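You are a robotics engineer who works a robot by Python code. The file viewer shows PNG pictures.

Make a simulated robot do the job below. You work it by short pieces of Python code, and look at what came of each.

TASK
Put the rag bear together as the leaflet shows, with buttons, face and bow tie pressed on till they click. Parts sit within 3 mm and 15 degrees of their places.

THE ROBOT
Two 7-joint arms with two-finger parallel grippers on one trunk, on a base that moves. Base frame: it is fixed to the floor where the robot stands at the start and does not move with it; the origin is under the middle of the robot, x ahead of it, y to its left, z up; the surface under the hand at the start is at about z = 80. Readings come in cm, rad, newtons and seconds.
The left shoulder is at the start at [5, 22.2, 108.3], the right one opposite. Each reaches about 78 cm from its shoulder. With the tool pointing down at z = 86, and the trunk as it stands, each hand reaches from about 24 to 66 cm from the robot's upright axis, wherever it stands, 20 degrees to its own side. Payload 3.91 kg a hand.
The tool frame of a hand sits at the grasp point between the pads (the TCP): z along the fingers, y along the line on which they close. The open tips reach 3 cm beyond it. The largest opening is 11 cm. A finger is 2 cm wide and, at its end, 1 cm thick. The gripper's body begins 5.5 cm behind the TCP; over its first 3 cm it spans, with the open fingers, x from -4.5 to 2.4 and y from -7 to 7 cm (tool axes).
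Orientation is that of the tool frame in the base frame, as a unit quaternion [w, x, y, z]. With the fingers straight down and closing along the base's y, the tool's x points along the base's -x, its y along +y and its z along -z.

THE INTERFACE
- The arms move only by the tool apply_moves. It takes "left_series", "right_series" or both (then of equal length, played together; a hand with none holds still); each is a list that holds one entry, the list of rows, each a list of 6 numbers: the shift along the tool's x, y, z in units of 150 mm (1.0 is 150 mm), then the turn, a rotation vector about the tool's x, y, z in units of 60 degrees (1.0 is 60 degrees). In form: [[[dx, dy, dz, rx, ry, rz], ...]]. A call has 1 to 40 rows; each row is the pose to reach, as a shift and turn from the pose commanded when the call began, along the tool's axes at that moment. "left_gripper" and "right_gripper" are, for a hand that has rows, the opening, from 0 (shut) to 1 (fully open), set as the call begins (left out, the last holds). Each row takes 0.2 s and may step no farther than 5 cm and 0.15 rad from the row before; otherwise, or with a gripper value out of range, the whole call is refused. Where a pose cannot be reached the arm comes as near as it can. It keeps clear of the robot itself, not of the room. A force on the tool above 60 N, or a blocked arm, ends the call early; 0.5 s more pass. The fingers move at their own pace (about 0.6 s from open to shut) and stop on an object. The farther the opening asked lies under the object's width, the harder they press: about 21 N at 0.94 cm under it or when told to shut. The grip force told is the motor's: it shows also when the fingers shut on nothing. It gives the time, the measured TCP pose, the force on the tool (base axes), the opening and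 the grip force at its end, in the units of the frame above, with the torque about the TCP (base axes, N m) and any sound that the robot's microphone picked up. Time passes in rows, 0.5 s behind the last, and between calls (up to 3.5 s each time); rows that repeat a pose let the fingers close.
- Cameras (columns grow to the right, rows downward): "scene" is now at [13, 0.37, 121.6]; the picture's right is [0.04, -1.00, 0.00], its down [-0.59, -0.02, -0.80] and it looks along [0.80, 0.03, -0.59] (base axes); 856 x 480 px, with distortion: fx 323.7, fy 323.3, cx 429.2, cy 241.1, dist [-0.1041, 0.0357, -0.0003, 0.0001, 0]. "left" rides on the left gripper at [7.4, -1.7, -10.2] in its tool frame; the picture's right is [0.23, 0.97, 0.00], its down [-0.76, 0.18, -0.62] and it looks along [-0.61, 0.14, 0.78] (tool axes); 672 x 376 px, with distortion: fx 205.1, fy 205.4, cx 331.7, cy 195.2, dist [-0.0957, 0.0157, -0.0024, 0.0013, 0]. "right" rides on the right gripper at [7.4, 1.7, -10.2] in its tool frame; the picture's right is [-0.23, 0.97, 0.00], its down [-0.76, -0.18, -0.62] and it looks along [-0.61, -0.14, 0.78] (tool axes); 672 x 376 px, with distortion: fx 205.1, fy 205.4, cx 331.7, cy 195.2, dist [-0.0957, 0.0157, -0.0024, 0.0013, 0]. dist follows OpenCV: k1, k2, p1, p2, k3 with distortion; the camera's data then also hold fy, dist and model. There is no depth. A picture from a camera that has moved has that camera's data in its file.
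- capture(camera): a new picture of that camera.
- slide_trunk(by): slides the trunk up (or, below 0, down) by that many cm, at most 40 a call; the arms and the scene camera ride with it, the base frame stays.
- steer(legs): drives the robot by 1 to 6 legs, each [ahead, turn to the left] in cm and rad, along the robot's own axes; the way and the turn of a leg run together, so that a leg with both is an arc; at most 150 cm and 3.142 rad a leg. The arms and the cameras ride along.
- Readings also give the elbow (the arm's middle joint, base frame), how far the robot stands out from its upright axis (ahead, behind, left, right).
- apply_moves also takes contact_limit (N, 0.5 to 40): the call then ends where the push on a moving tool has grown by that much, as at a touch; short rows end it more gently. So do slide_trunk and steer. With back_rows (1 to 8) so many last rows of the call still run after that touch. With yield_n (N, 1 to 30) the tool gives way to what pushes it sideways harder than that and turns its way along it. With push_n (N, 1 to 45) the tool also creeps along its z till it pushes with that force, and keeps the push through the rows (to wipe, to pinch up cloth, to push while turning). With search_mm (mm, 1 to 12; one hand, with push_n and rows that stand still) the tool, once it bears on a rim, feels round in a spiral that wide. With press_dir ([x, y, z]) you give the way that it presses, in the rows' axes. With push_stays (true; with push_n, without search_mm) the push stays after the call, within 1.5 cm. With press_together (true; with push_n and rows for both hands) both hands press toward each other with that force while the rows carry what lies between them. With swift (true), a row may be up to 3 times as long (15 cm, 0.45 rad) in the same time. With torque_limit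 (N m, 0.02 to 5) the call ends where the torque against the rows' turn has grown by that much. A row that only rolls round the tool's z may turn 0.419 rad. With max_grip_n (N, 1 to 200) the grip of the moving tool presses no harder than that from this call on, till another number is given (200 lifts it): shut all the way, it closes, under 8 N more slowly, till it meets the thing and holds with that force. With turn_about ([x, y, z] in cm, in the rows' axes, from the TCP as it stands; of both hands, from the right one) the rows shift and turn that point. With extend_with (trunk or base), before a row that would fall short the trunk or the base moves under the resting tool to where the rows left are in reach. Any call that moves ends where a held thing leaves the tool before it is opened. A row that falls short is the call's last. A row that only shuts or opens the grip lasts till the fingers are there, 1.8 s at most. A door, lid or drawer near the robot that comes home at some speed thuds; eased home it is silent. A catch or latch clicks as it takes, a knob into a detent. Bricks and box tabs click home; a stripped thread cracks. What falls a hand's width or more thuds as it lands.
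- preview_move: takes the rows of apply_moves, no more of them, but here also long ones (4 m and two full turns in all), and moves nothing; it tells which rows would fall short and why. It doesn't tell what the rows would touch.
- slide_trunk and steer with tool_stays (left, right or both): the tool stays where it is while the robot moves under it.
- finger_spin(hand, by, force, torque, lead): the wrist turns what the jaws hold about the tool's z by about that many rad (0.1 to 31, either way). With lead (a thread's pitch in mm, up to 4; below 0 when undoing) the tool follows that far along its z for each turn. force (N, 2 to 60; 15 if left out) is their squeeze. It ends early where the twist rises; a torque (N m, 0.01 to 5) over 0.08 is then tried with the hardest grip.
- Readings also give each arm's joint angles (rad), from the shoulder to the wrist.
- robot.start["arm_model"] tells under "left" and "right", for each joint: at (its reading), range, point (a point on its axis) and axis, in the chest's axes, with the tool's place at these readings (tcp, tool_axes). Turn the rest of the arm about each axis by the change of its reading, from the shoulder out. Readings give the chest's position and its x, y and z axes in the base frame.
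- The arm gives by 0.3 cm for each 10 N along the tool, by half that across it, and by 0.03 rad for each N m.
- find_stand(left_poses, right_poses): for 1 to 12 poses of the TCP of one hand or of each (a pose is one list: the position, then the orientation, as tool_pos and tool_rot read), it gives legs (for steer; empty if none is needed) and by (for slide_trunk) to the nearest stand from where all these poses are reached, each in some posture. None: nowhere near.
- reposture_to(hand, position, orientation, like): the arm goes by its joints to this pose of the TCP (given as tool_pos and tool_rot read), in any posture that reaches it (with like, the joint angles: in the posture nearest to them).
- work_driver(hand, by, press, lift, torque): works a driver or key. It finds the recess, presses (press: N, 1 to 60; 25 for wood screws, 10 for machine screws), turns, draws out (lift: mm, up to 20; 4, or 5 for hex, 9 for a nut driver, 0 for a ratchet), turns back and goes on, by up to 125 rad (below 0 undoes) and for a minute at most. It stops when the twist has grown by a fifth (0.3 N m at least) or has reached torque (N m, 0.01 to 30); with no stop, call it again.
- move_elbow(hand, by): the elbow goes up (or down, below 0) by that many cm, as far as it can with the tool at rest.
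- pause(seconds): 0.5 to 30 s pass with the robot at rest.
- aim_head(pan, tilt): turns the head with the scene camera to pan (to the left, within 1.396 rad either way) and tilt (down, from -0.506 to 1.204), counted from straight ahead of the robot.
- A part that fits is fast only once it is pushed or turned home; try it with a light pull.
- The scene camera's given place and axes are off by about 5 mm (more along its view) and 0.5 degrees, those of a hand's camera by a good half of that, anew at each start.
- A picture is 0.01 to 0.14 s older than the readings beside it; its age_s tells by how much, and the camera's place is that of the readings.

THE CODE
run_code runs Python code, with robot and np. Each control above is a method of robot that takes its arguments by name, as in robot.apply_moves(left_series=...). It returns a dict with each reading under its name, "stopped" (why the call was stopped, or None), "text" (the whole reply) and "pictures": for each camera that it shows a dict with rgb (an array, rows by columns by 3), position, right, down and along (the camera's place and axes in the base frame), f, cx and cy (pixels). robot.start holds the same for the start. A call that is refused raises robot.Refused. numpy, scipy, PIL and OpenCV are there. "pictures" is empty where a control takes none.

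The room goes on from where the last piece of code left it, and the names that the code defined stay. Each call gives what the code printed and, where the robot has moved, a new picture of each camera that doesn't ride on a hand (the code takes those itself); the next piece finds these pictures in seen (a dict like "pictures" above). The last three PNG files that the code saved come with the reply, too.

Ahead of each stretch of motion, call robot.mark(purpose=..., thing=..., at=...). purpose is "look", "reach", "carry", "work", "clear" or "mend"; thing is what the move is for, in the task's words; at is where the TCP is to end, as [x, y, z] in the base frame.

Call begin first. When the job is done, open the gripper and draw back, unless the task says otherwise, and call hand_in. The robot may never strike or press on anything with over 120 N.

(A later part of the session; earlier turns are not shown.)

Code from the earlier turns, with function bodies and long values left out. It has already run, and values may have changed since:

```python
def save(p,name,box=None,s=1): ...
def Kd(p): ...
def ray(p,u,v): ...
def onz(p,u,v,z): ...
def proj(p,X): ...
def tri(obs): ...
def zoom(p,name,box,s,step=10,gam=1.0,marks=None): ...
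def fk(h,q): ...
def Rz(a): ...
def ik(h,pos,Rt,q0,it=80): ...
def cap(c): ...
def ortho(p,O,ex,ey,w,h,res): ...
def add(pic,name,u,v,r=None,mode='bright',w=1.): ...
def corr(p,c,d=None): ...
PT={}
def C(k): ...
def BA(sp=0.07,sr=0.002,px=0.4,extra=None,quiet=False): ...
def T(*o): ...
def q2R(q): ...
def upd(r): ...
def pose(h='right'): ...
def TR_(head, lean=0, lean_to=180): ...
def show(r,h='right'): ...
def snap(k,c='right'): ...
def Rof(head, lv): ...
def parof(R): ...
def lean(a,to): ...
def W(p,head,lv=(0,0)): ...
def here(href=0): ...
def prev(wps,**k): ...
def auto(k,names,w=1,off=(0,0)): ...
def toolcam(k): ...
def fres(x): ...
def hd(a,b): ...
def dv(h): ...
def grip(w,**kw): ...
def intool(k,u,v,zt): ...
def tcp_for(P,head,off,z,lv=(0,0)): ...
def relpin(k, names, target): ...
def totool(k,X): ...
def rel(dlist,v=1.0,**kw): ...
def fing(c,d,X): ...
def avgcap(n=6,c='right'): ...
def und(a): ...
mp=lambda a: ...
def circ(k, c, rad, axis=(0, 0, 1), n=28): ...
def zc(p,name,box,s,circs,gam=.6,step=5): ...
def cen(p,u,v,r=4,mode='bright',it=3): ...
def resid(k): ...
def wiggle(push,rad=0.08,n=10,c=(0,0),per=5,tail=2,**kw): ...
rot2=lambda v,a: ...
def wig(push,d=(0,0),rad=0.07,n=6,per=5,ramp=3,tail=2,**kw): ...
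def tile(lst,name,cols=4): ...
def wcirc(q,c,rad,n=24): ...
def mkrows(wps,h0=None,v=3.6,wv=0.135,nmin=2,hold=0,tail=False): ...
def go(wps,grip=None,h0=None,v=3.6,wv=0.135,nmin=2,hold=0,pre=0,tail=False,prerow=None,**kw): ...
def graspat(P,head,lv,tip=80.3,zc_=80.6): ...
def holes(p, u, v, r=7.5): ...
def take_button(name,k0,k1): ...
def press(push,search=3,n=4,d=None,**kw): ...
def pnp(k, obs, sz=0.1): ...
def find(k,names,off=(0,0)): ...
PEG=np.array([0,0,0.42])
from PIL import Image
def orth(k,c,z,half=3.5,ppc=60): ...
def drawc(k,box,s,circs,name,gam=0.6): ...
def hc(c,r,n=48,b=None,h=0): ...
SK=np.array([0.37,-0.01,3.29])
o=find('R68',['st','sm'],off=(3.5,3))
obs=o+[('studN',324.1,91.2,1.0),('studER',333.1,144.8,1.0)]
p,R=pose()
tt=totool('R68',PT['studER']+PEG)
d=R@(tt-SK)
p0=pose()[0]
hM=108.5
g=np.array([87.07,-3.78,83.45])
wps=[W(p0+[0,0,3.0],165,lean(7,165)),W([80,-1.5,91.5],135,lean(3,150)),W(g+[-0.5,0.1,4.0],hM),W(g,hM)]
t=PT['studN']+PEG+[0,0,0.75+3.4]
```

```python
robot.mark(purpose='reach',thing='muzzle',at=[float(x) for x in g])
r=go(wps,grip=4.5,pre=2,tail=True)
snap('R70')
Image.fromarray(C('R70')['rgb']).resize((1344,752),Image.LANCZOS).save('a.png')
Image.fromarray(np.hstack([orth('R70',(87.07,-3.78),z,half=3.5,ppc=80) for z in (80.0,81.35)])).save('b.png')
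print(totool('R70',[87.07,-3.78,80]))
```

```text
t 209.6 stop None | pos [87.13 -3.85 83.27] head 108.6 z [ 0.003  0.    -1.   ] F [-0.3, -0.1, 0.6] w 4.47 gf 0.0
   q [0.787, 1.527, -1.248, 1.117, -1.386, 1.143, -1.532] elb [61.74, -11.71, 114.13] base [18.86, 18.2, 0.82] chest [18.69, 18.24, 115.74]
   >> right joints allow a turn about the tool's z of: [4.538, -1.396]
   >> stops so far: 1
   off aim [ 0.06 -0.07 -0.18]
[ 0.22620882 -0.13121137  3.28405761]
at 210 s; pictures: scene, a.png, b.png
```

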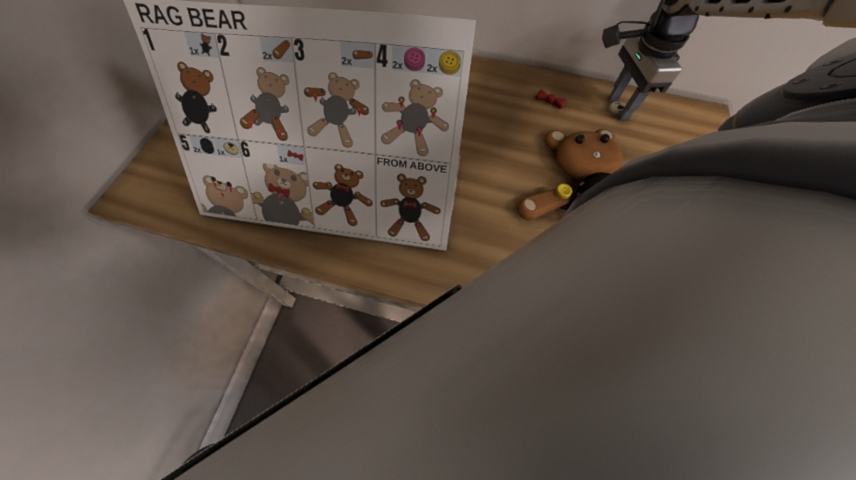

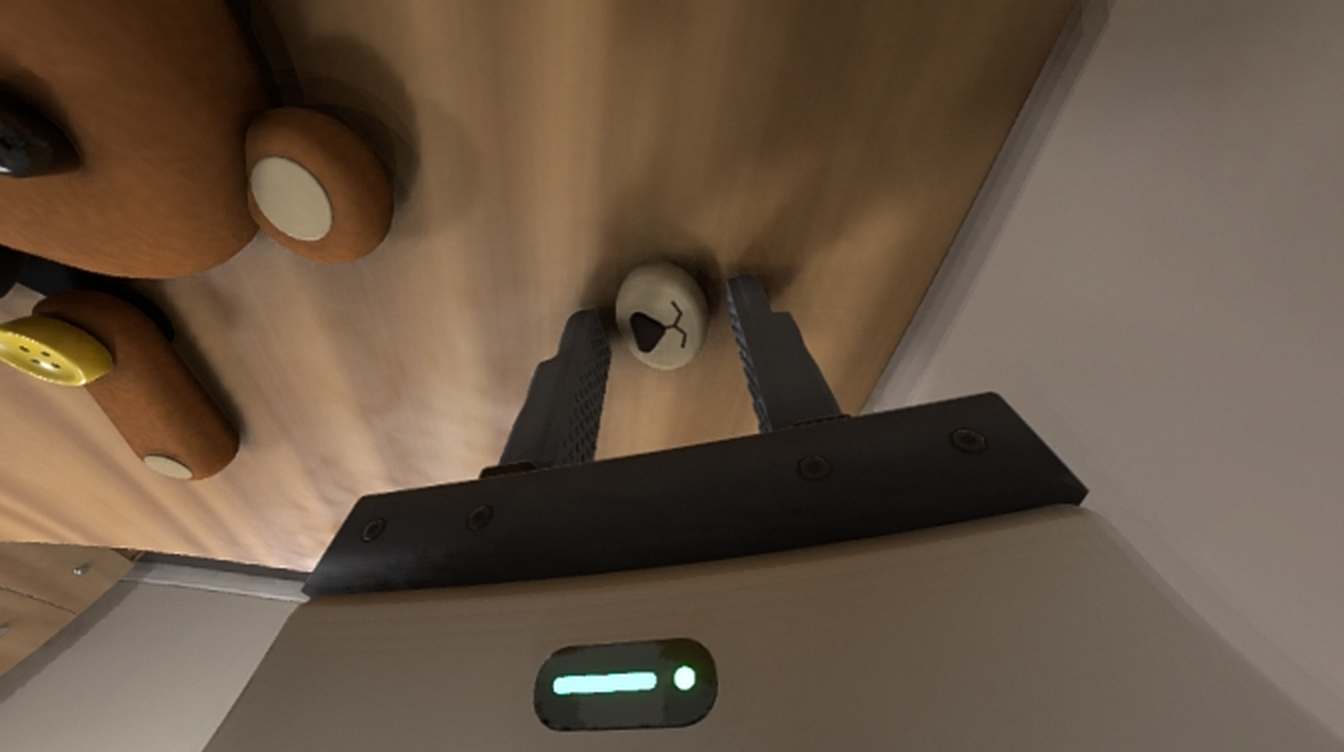

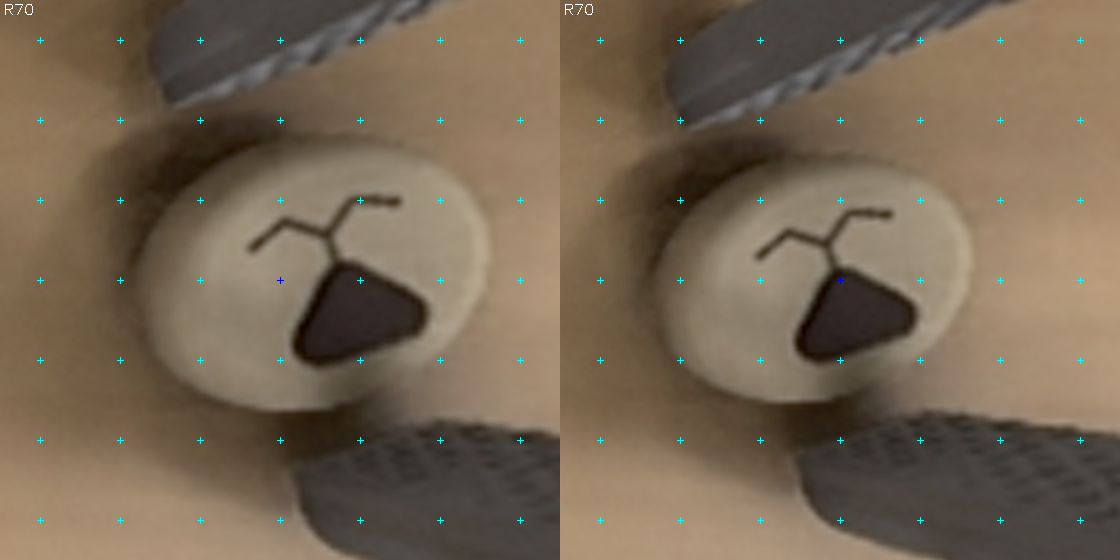

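```python
r=grip(0)
snap('R71')
Image.fromarray(np.hstack([orth('R71',(87.07,-3.78),z,half=3.5,ppc=80) for z in (80.0,81.35)])).save('b.png')
```

```text
t 210.2 stop None | pos [87.13 -3.88 83.27] head 108.6 z [ 0.003  0.    -1.   ] F [-0.1, 0.0, 0.4] w 2.72 gf 21.0
   q [0.787, 1.527, -1.248, 1.117, -1.386, 1.143, -1.532] elb [61.74, -11.71, 114.13] base [18.86, 18.2, 0.82] chest [18.56, 18.2, 115.71]
   >> right joints allow a turn about the tool's z of: [4.538, -1.396]
   >> stops so far: 1
at 210 s; pictures: scene, b.png
```

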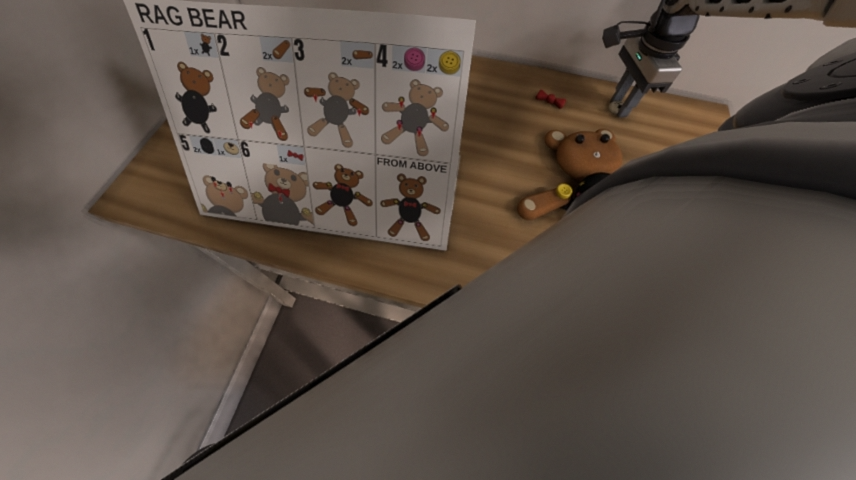

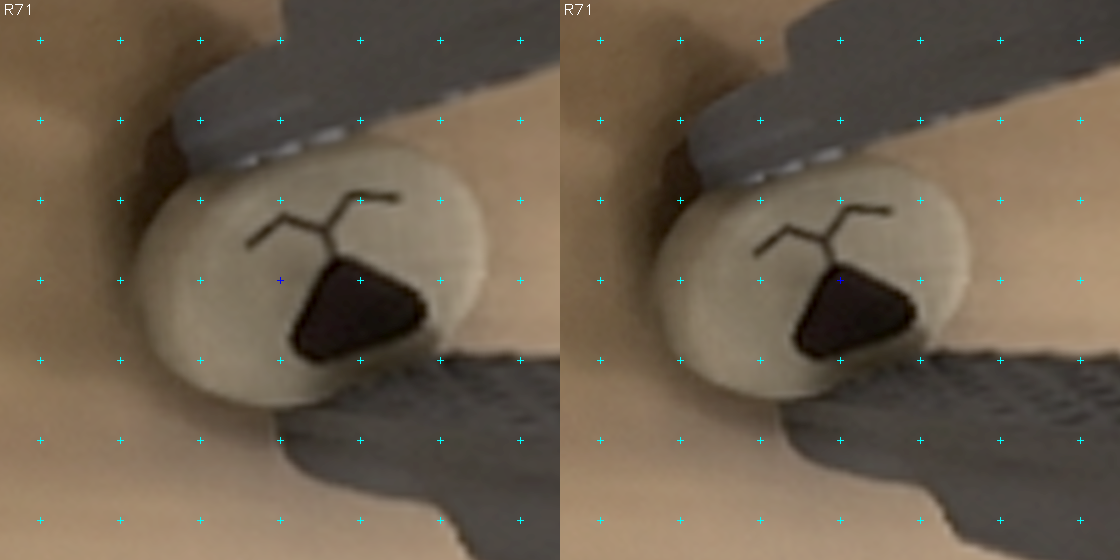

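```python
def o2w(px,py,c,z,ppc,x0=0,n=560): return np.array([c[0]-(py-n/2)/ppc, c[1]-(px-x0-n/2)/ppc, z])
J=o2w(824,241,(87.07,-3.78),81.35,80,560); E1=o2w(755,254,(87.07,-3.78),81.35,80,560); E2=o2w(890,211,(87.07,-3.78),81.35,80,560)
Jt,E1t,E2t=[totool('R71',X) for X in (J,E1,E2)]
print(Jt,E1t,E2t,(E1t+E2t)/2, np.degrees(np.arctan2((E1t-E2t)[1],(E1t-E2t)[0])))
cM=J+0.5*np.array([np.cos(np.radians(198)),np.sin(np.radians(198)),0]); cM[2]=80
print(cM, totool('R71',cM))
ims=[]
for k,box in [('R71',(295,120,375,195))]:
    drawc(k,box,12,[(hc(cM,1.75,b=1.38,h=108),(0,255,0)),(hc(cM+[0,0,0.8],1.75,b=1.38,h=108),(255,255,0))],'a.png')
cM0=cM+[-0.04,-0.04,0]
for k in ['R7','R23','R50','R64']:
    u,v=proj(C(k),cM0+[0,0,0.6])[0]; u=int(u);v=max(int(v),32)
    ims.append(drawc(k,(u-32,v-32,u+32,v+32),5,[(hc(cM0,1.75,b=1.38,h=108),(0,255,0)),(hc(cM0+[0,0,0.8],1.75,b=1.38,h=108),(255,255,0))],'b.png'))
Image.fromarray(np.hstack(ims)).save('b.png')
```

```text
[0.28200613 0.40104989 1.93632788] [1.15096034 0.52446199 1.93559816] [-0.61975574  0.4909125   1.93682837] [0.2656023  0.50768725 1.93621327] 1.0854445409320428
[87.08197174 -3.7345085  80.        ] [ 0.28948602 -0.09731601  3.28691126]
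at 210 s; pictures: a.png, b.png
```

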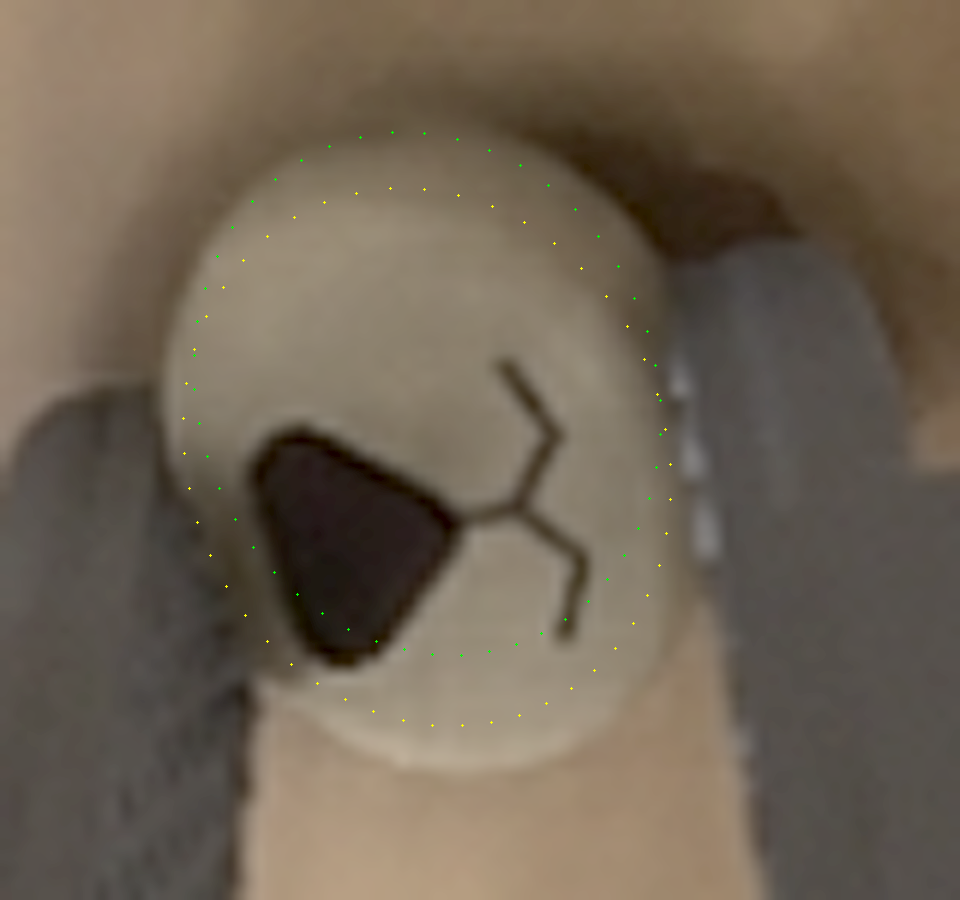

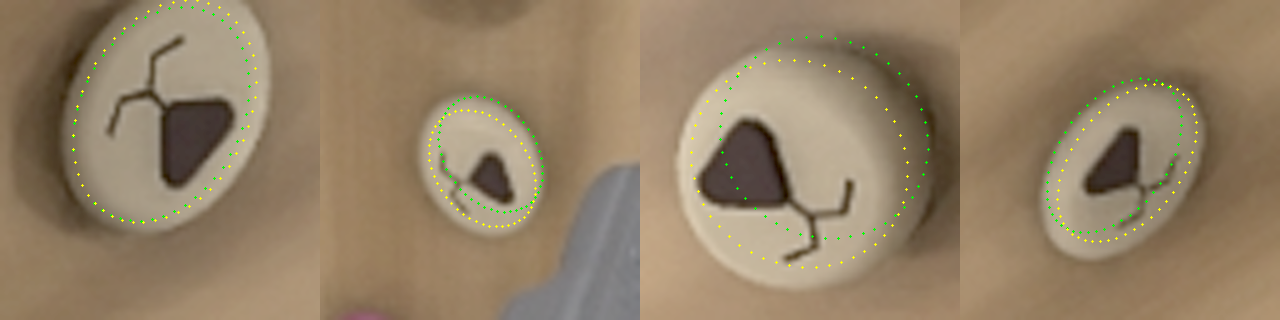

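```python
SK=np.array([0.28,-0.06,3.29])
hN=-73.5
t=PT['studN']+PEG+[0.05,0,0.8]-Rof(hN,(0,0))@SK
p0=pose()[0]
wps=[W(p0+[-0.3,0.1,3.5],102),W([82,-2,91.5],45),W([74,1.5,92.2],-30),W(t+[0.3,-0.1,1.6],hN+3),W(t,hN)]
prev(wps,tail=True)
robot.mark(purpose='carry',thing='muzzle',at=[float(x) for x in t])
r=go(wps,tail=True)
snap('R72')
Image.fromarray(C('R72')['rgb']).resize((1344,752),Image.LANCZOS).save('a.png')
for n in ['sb','sp','sg','sG','sP','st','sm','sy','sq','studN','studB','studEL','studER']:
    print(n,np.round(proj(C('R72'),PT[n]),1))
```

```text
28 rows: every row is in reach
t 216.3 stop None | pos [69.29  2.93 88.76] head -73.4 z [-0.002  0.001 -1.   ] F [-0.2, 0.6, 1.6] w 2.72 gf 21.4
   q [0.784, 1.951, -1.3, 2.114, -1.576, 1.028, 2.306] elb [54.93, -17.02, 122.72] base [18.86, 18.2, 0.82] chest [18.55, 18.2, 115.69]
   >> right joints allow a turn about the tool's z of: [0.698, -5.236]
   >> stops so far: 1
   off aim [-0.01  0.01  0.08]
sb [[489.  131.9]]
sp [[463.3 114.1]]
sg [[517.6 116.3]]
sG [[538.5  98.8]]
sP [[506.  147.1]]
st [[409.3  97.2]]
sm [[377. 114.]]
sy [[394.8 170. ]]
sq [[415.4 175.3]]
studN [[330.4 147.7]]
studB [[420.  132.1]]
studEL [[299.5 178.7]]
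studER [[281.  128.1]]
at 216 s; pictures: scene, a.png
```

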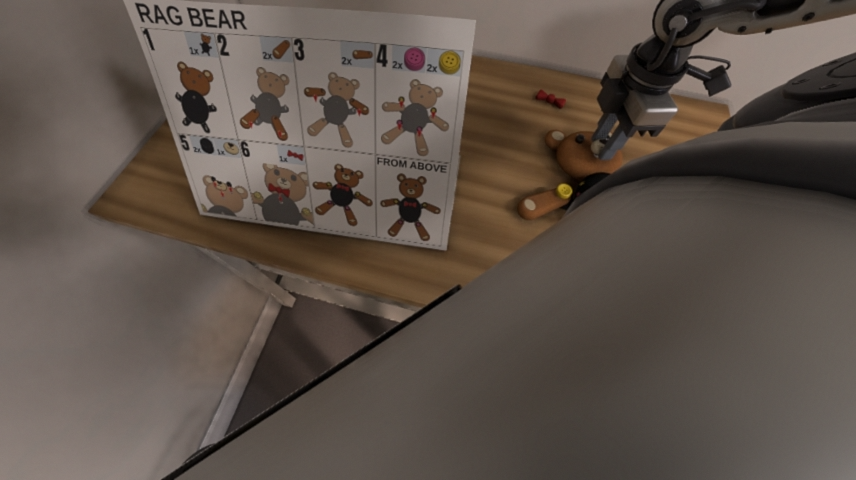

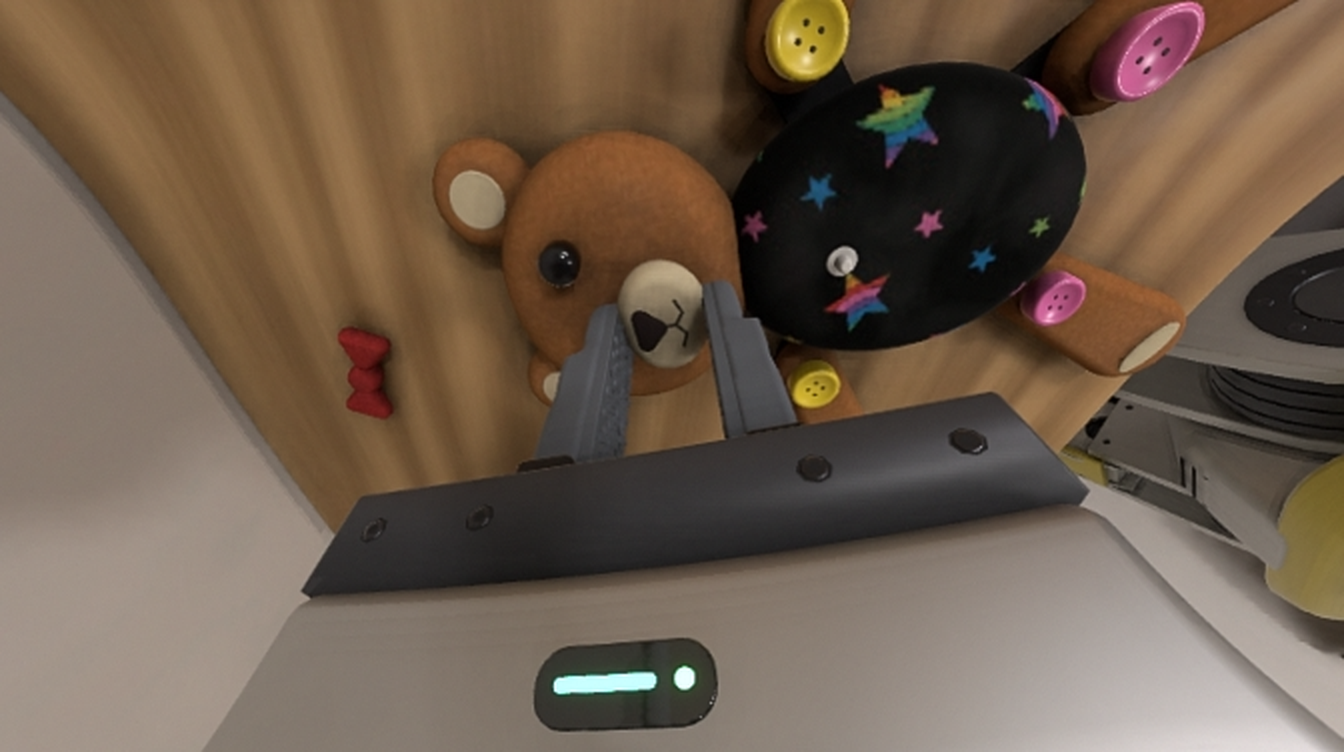

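```python
o=find('R72',['st','sm','sp','sb','sg'],off=(0.5,-2.5)); print(o)
q=C('R72')
g_=q['rgb'].astype(float); m=(g_.min(-1)>90)&(np.ptp(g_,axis=-1)<30)
ys,xs=np.nonzero(m[118:141,408:434]); print(xs.mean()+408,ys.mean()+118,len(xs), xs.min()+408,xs.max()+408,ys.min()+118,ys.max()+118)
print(pnp('R72',o))
q=C('R72')
A=drawc('R72',(400,110,445,155),12,[(hc(PT['studB'],0.55),(0,255,0)),(hc(PT['studB']+PEG,0.25,16),(255,0,0))],'a.png',gam=0.8)
B=drawc('R72',(257,110,302,155),12,[(hc(PT['studER']+[0,0,0.05],0.70),(0,255,0)),(hc(PT['studER']+[0,0,0.5],0.72),(255,255,0))],'a.png',gam=0.8)
Image.fromarray(np.hstack([A,B])).save('a.png')
p,R=pose()
tt=totool('R72',PT['studN']+PEG); d=R@(tt-SK); print(tt,d)
ax=totool('R72',PT['studN'])-totool('R72',PT['studB']); print(np.degrees(np.arctan2(ax[1],ax[0])))
```

```text
[('st', np.float64(409.27151579194555), np.float64(94.91833979100623), 1.0), ('sm', np.float64(376.9973371205397), np.float64(112.68151961654536), 1.0), ('sp', np.float64(464.1692610837437), np.float64(111.49320197044332), 1.0), ('sb', np.float64(490.80824227162736), np.float64(129.13350432309804), 1.0), ('sg', np.float64(519.5753846153846), np.float64(112.94153846153847), 1.0)]
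421.1216216216216 129.7972972972973 148 414 428 123 137
R72 delta [-0.102  0.075 -0.051 -0.    -0.001 -0.014] [('st', [0.1, 0.1]), ('sm', [-0.0, -0.1]), ('sp', [0.1, -0.0]), ('sb', [-0.2, 0.0]), ('sg', [-0.0, -0.0])]
None
[ 0.23738937 -0.09264468  4.0660817 ] [ 0.01788366  0.05108199 -0.77605087]
-89.30964380151342
at 216 s; pictures: a.png
```

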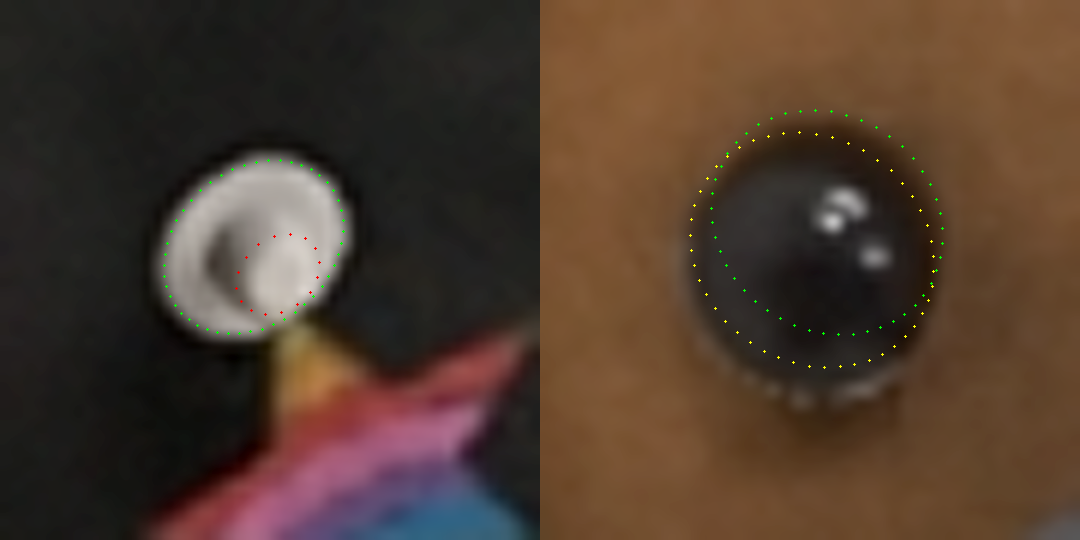

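```python
robot.mark(purpose='work',thing='muzzle',at=[69.3,2.98,87.55])
r=press(15,d=d)
snap('R73')
Image.fromarray(C('R73')['rgb']).resize((1344,752),Image.LANCZOS).save('a.png')
```

```text
t 219.0 stop stopped in row 4 (right hand): it sank and bears again, or is held from two sides; the commanded pose is now the measured one | pos [69.37  2.97 87.52] head -73.4 z [-0.002  0.001 -1.   ] F [-1.1, -0.2, 2.4] w 2.72 gf 21.3
   q [0.766, 1.923, -1.316, 2.096, -1.6, 1.004, 2.32] elb [55.6, -16.7, 121.87] base [18.85, 18.2, 0.82] chest [18.51, 18.2, 115.67]
   >> right joints allow a turn about the tool's z of: [0.698, -5.236]
   >> the right tool went since the first touch: [0.0, 0.06, 0.03]
   >> heard: snap
   >> stops so far: 1
   >> stopped in row 4 (right hand): it sank and bears again, or is held from two sides; the commanded pose is now the measured one
moved [ 0.08  0.04 -1.24]
at 219 s; pictures: scene, a.png
```

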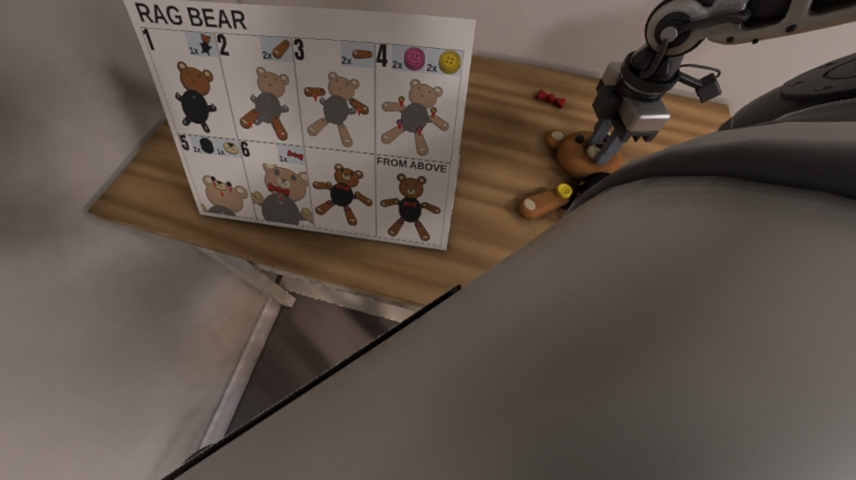

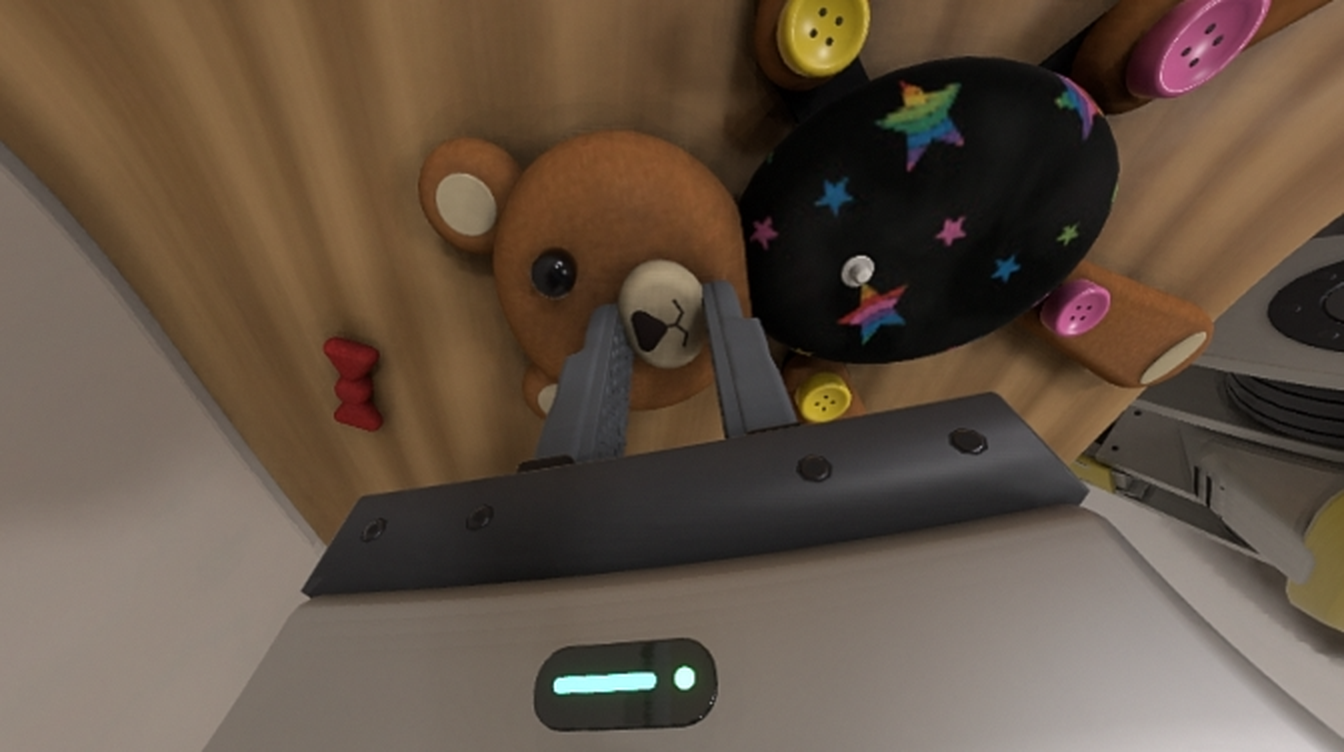

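```python
print({n:np.round(PT[n],2) for n in ['sp','sb','st','sm']})
p0=pose()[0]
hB=-107
g=np.array([86.18,10.0,83.42])
wps=[W(p0+[0,0,3.2],-73.4),W([78,6.5,92],-90),W(g+[-0.5,-0.2,4.0],hB),W(g,hB)]
prev(wps,tail=True)
t=PT['studB']+PEG+[0,0,0.75+3.3]
prev(wps+[W(g+[0,0,5],hB),W([76,6,92],-90),W(t+[0,0,2],-74),W(t,-74),W(t-[0,0,1],-74)])
```

```text
{'sp': array([60.04, -0.68, 84.34]), 'sb': array([57.33,  0.43, 84.33]), 'st': array([64.28, -1.42, 84.24]), 'sm': array([6.614e+01, 2.000e-02, 8.372e+01])}
12 rows: every row is in reach
19 rows: every row is in reach
at 219 s; pictures: scene
```

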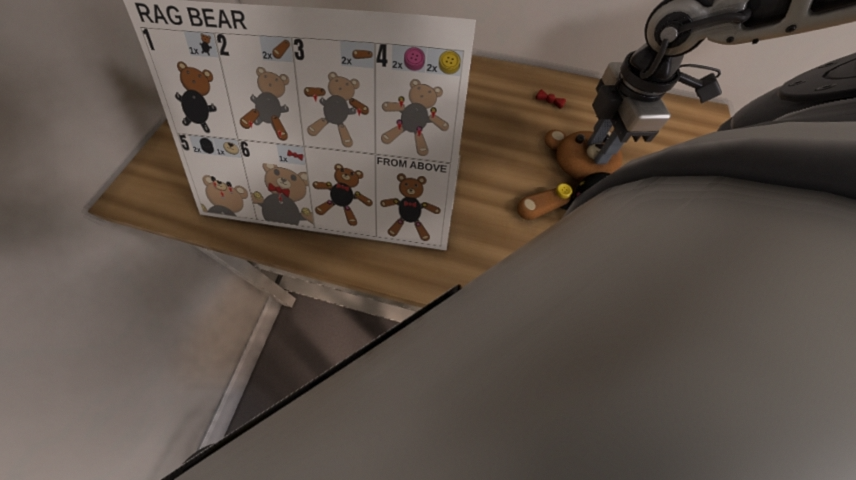

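```python
robot.mark(purpose='reach',thing='bow tie',at=[float(x) for x in g])
r=go(wps,grip=3.9,pre=2,tail=True)
snap('R74')
Image.fromarray(C('R74')['rgb']).resize((1344,752),Image.LANCZOS).save('a.png')
Image.fromarray(np.hstack([orth('R74',(86.18,10.0),z,half=3.5,ppc=80) for z in (80.0,81.1)])).save('b.png')
print(totool('R74',[86.18,10.0,80]))
```

```text
t 222.3 stop None | pos [86.24 10.04 83.28] head -106.7 z [-0.004  0.002 -1.   ] F [-0.2, -0.2, -0.4] w 3.92 gf 0.1
   q [0.785, 1.297, -1.005, 1.239, -1.689, 1.323, 2.581] elb [63.88, -7.21, 109.4] base [18.86, 18.2, 0.82] chest [18.56, 18.2, 115.69]
   >> right joints allow a turn about the tool's z of: [0.349, -5.585]
   >> stops so far: 1
   off aim [ 0.06  0.04 -0.14]
[0.02499152 0.16717117 3.2078714 ]
at 222 s; pictures: scene, a.png, b.png
```

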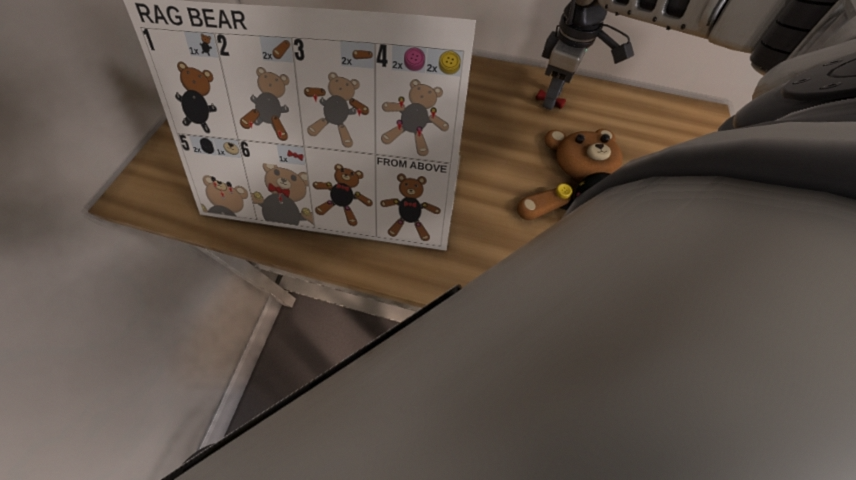

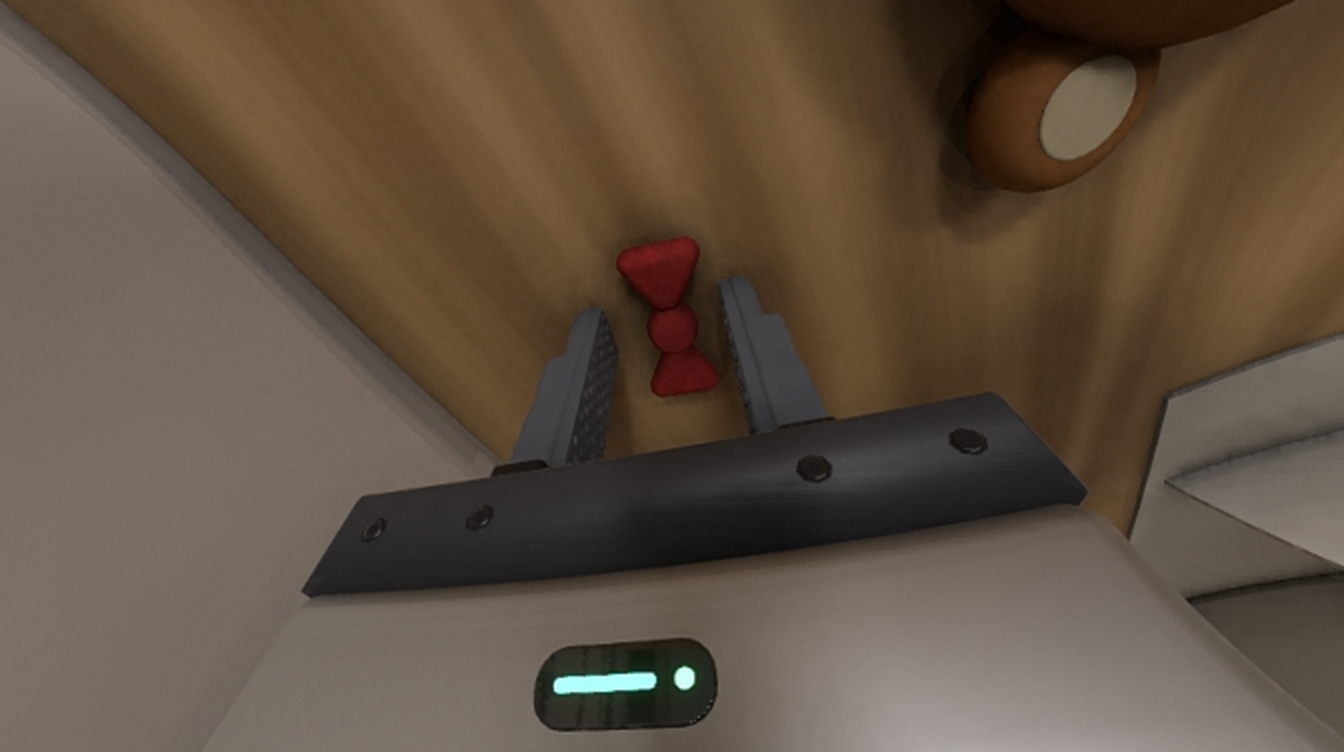

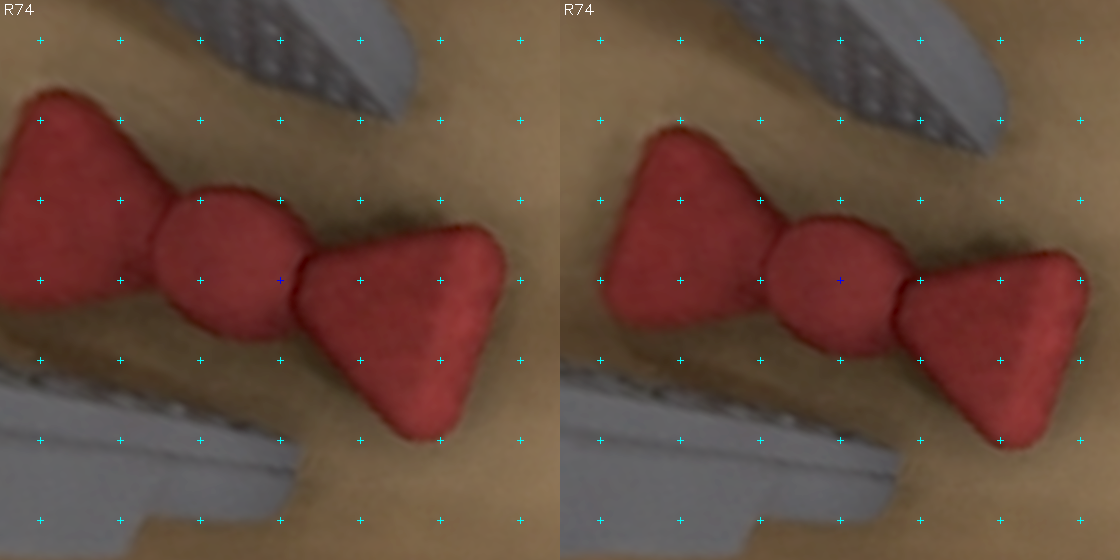

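```python
r=grip(0)
snap('R75')
Image.fromarray(np.hstack([orth('R75',(86.18,10.0),z,half=3.5,ppc=80) for z in (80.5,81.1)])).save('b.png')
```

```text
t 222.9 stop None | pos [86.24 10.03 83.28] head -107.2 z [-0.003  0.    -1.   ] F [-0.3, 0.1, -0.5] w 1.71 gf 21.3
   q [0.785, 1.297, -1.005, 1.239, -1.689, 1.323, 2.59] elb [63.88, -7.21, 109.4] base [18.86, 18.2, 0.82] chest [18.56, 18.2, 115.69]
   >> right joints allow a turn about the tool's z of: [0.349, -5.585]
   >> stops so far: 1
at 223 s; pictures: scene, b.png
```

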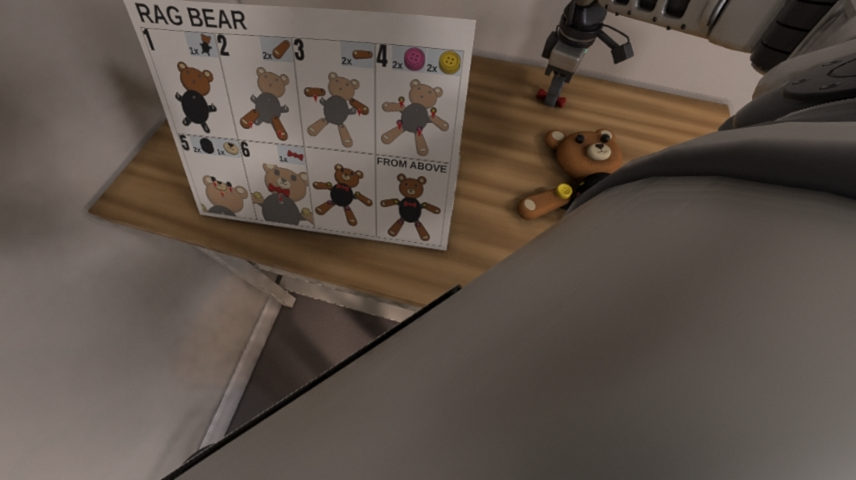

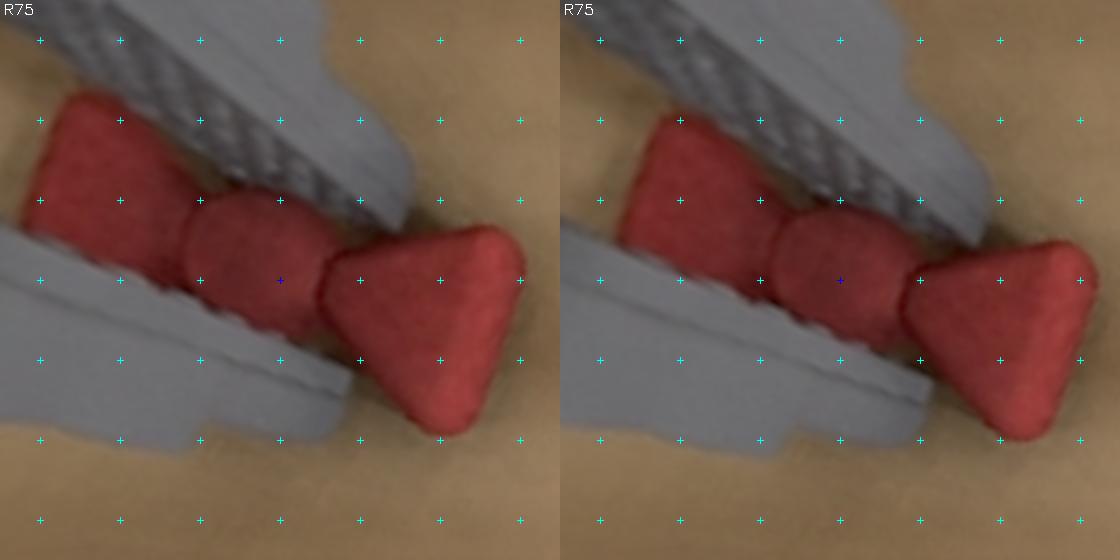

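```python
SK=totool('R75',[86.28,10.02,80.0]); print(SK)
hT=-73.5
t=PT['studB']+PEG+[0.08,-0.05,0.8]-Rof(hT,(0,0))@SK
p0=pose()[0]
wps=[W(p0+[-0.4,-0.1,4.0],-106),W([79,7.3,92],-95),W([68,3,92],-79),W(t+[0.4,0.1,1.6],hT),W(t,hT)]
prev(wps,tail=True)
robot.mark(purpose='carry',thing='bow tie',at=[float(x) for x in t])
r=go(wps,tail=True)
snap('R76')
Image.fromarray(C('R76')['rgb']).resize((1344,752),Image.LANCZOS).save('a.png')
for n in ['sb','sp','sg','sG','sP','st','sm','sy','sq','studN','studB','studEL','studER']:
    print(n,np.round(proj(C('R76'),PT[n]),1))
```

```text
[-0.12161299  0.02043127  3.16184998]
13 rows: every row is in reach
t 225.8 stop None | pos [63.08  0.74 88.75] head -73.2 z [ 0.004 -0.005 -1.   ] F [0.0, 0.2, -0.1] w 1.71 gf 21.4
   q [0.777, 2.115, -1.443, 2.335, -1.693, 0.894, 2.388] elb [51.05, -18.33, 126.03] base [18.86, 18.2, 0.82] chest [18.65, 18.3, 116.06]
   >> right joints allow a turn about the tool's z of: [0.524, -5.411]
   >> stops so far: 1
   off aim [0.1 0.  0. ]
sb [[403.4 150.9]]
sp [[371.9 135. ]]
sg [[429.9 135.8]]
sG [[452.3 118.1]]
sP [[428.6 164.3]]
st [[314.6 120.9]]
sm [[290.5 135.9]]
sy [[323.  185.6]]
sq [[345.5 190.2]]
studN [[252.7 166.7]]
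studB [[332.5 152.3]]
studEL [[231.8 193.7]]
studER [[204.9 149.8]]
at 226 s; pictures: scene, a.png
```

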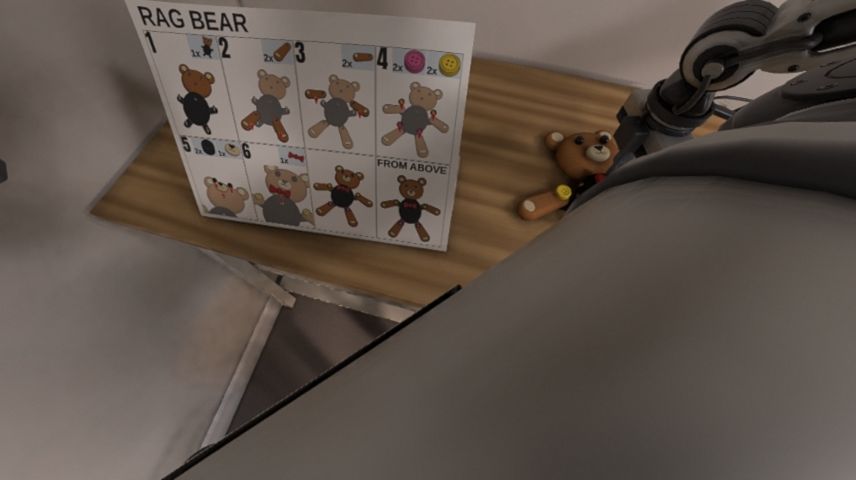

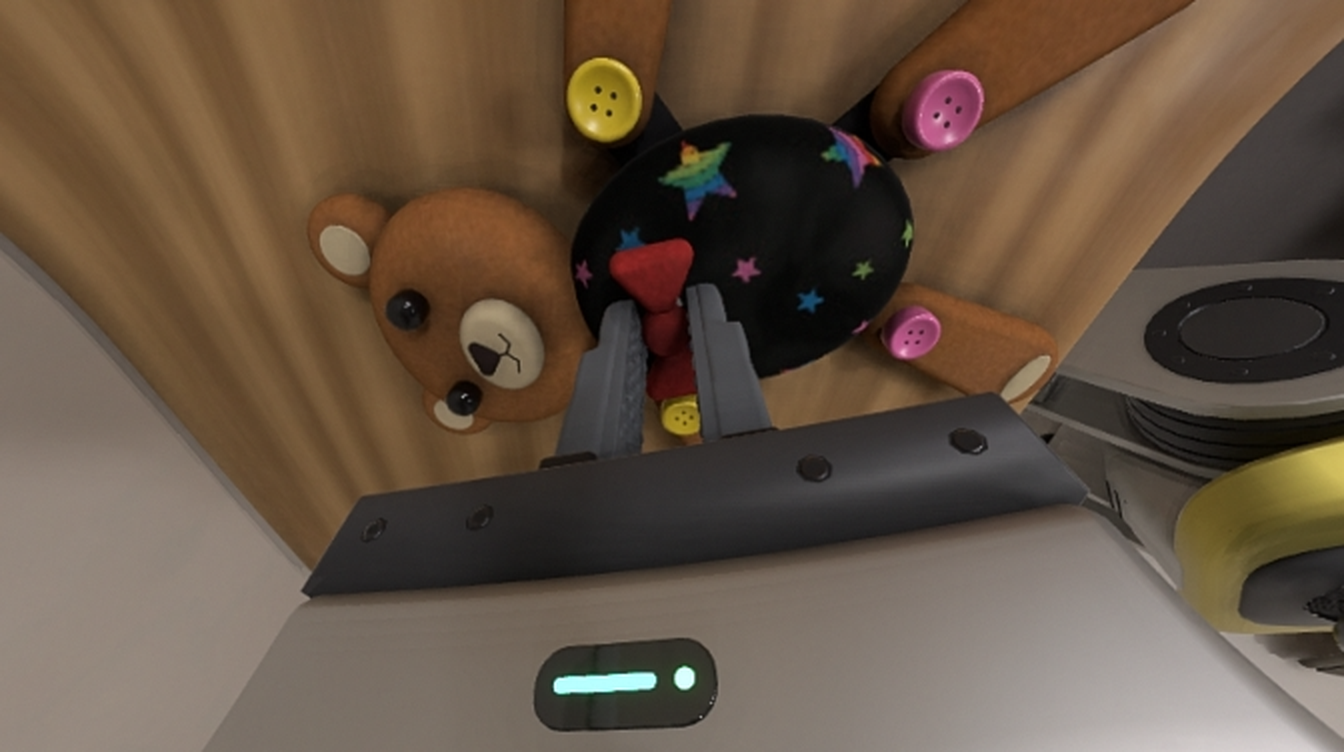

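```python
o=find('R76',['sm','sp','sb','sg'],off=(1,-0.5)); print(o)
print(pnp('R76',o))
p,R=pose()
tt=totool('R76',PT['studB']+PEG); d=R@(tt-SK); print(tt,d)
ax=totool('R76',PT['studN'])-totool('R76',PT['studB']); print(np.degrees(np.arctan2(ax[1],ax[0])))
A=drawc('R75',(295,110,370,210),7,[],'a.png',gam=0.7)
B=drawc('R76',(295,110,370,210),7,[(hc(PT['studB'],0.58),(0,255,0))],'a.png',gam=0.7)
Image.fromarray(np.hstack([A,B])).save('a.png')
```

```text
[('sm', np.float64(291.25949323510173), np.float64(136.2810100871002), 1.0), ('sp', np.float64(372.53471621151067), np.float64(134.4370292991096), 1.0), ('sb', np.float64(404.5838095238095), np.float64(150.0747619047619), 1.0), ('sg', np.float64(430.9550033579583), np.float64(134.63532572196104), 1.0)]
R76 delta [-0.015  0.014 -0.011 -0.     0.    -0.011] [('sm', [-0.0, -0.1]), ('sp', [0.2, 0.0]), ('sb', [-0.2, 0.0]), ('sg', [0.0, -0.0])]
None
[-0.14805227  0.04425314  3.90227592] [-0.02777253  0.01457065 -0.74061695]
-88.83555621554147
at 226 s; pictures: a.png
```

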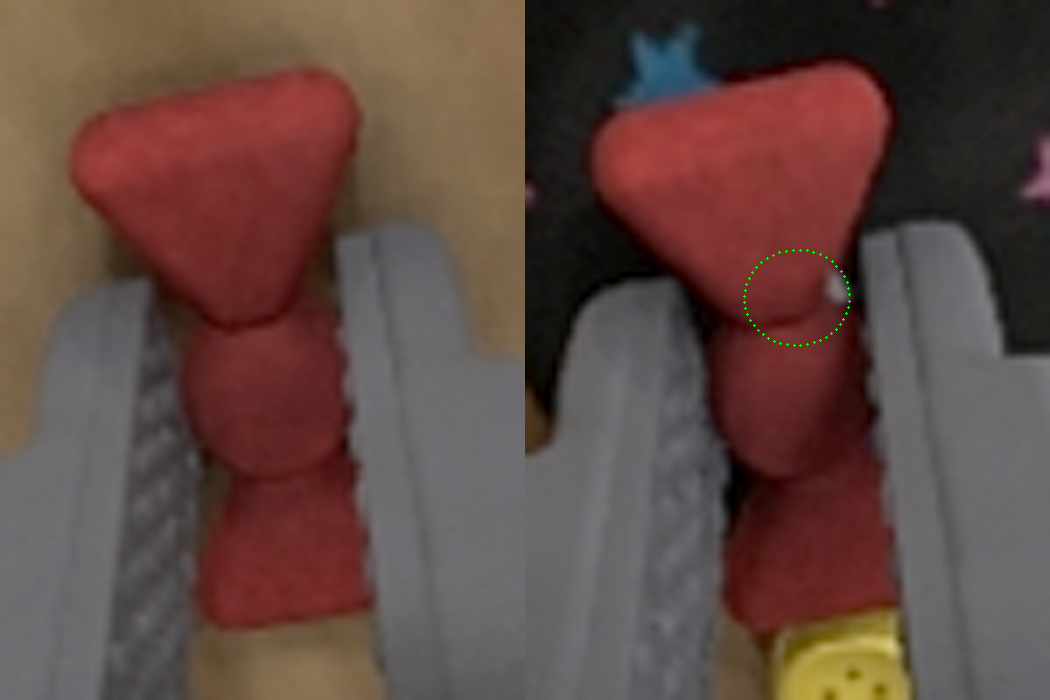

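```python
robot.mark(purpose='work',thing='bow tie',at=[63.05,0.75,87.6])
r=press(15,d=d)
snap('R77')
Image.fromarray(C('R77')['rgb']).resize((1344,752),Image.LANCZOS).save('a.png')
```

```text
t 228.3 stop stopped in row 4 (right hand): it sank and bears again, or is held from two sides; the commanded pose is now the measured one | pos [63.11  0.68 87.66] head -73.2 z [-0.004 -0.005 -1.   ] F [-1.5, -0.3, 4.4] w 1.71 gf 21.1
   q [0.763, 2.08, -1.464, 2.314, -1.721, 0.873, 2.407] elb [51.98, -17.95, 125.76] base [18.85, 18.2, 0.82] chest [18.7, 18.17, 116.06]
   >> right joints allow a turn about the tool's z of: [0.524, -5.411]
   >> the right tool went since the first touch: [0.02, 0.01, 0.01]
   >> heard: snap
   >> stops so far: 1
   >> stopped in row 4 (right hand): it sank and bears again, or is held from two sides; the commanded pose is now the measured one
moved [ 0.03 -0.06 -1.09]
at 228 s; pictures: scene, a.png
```

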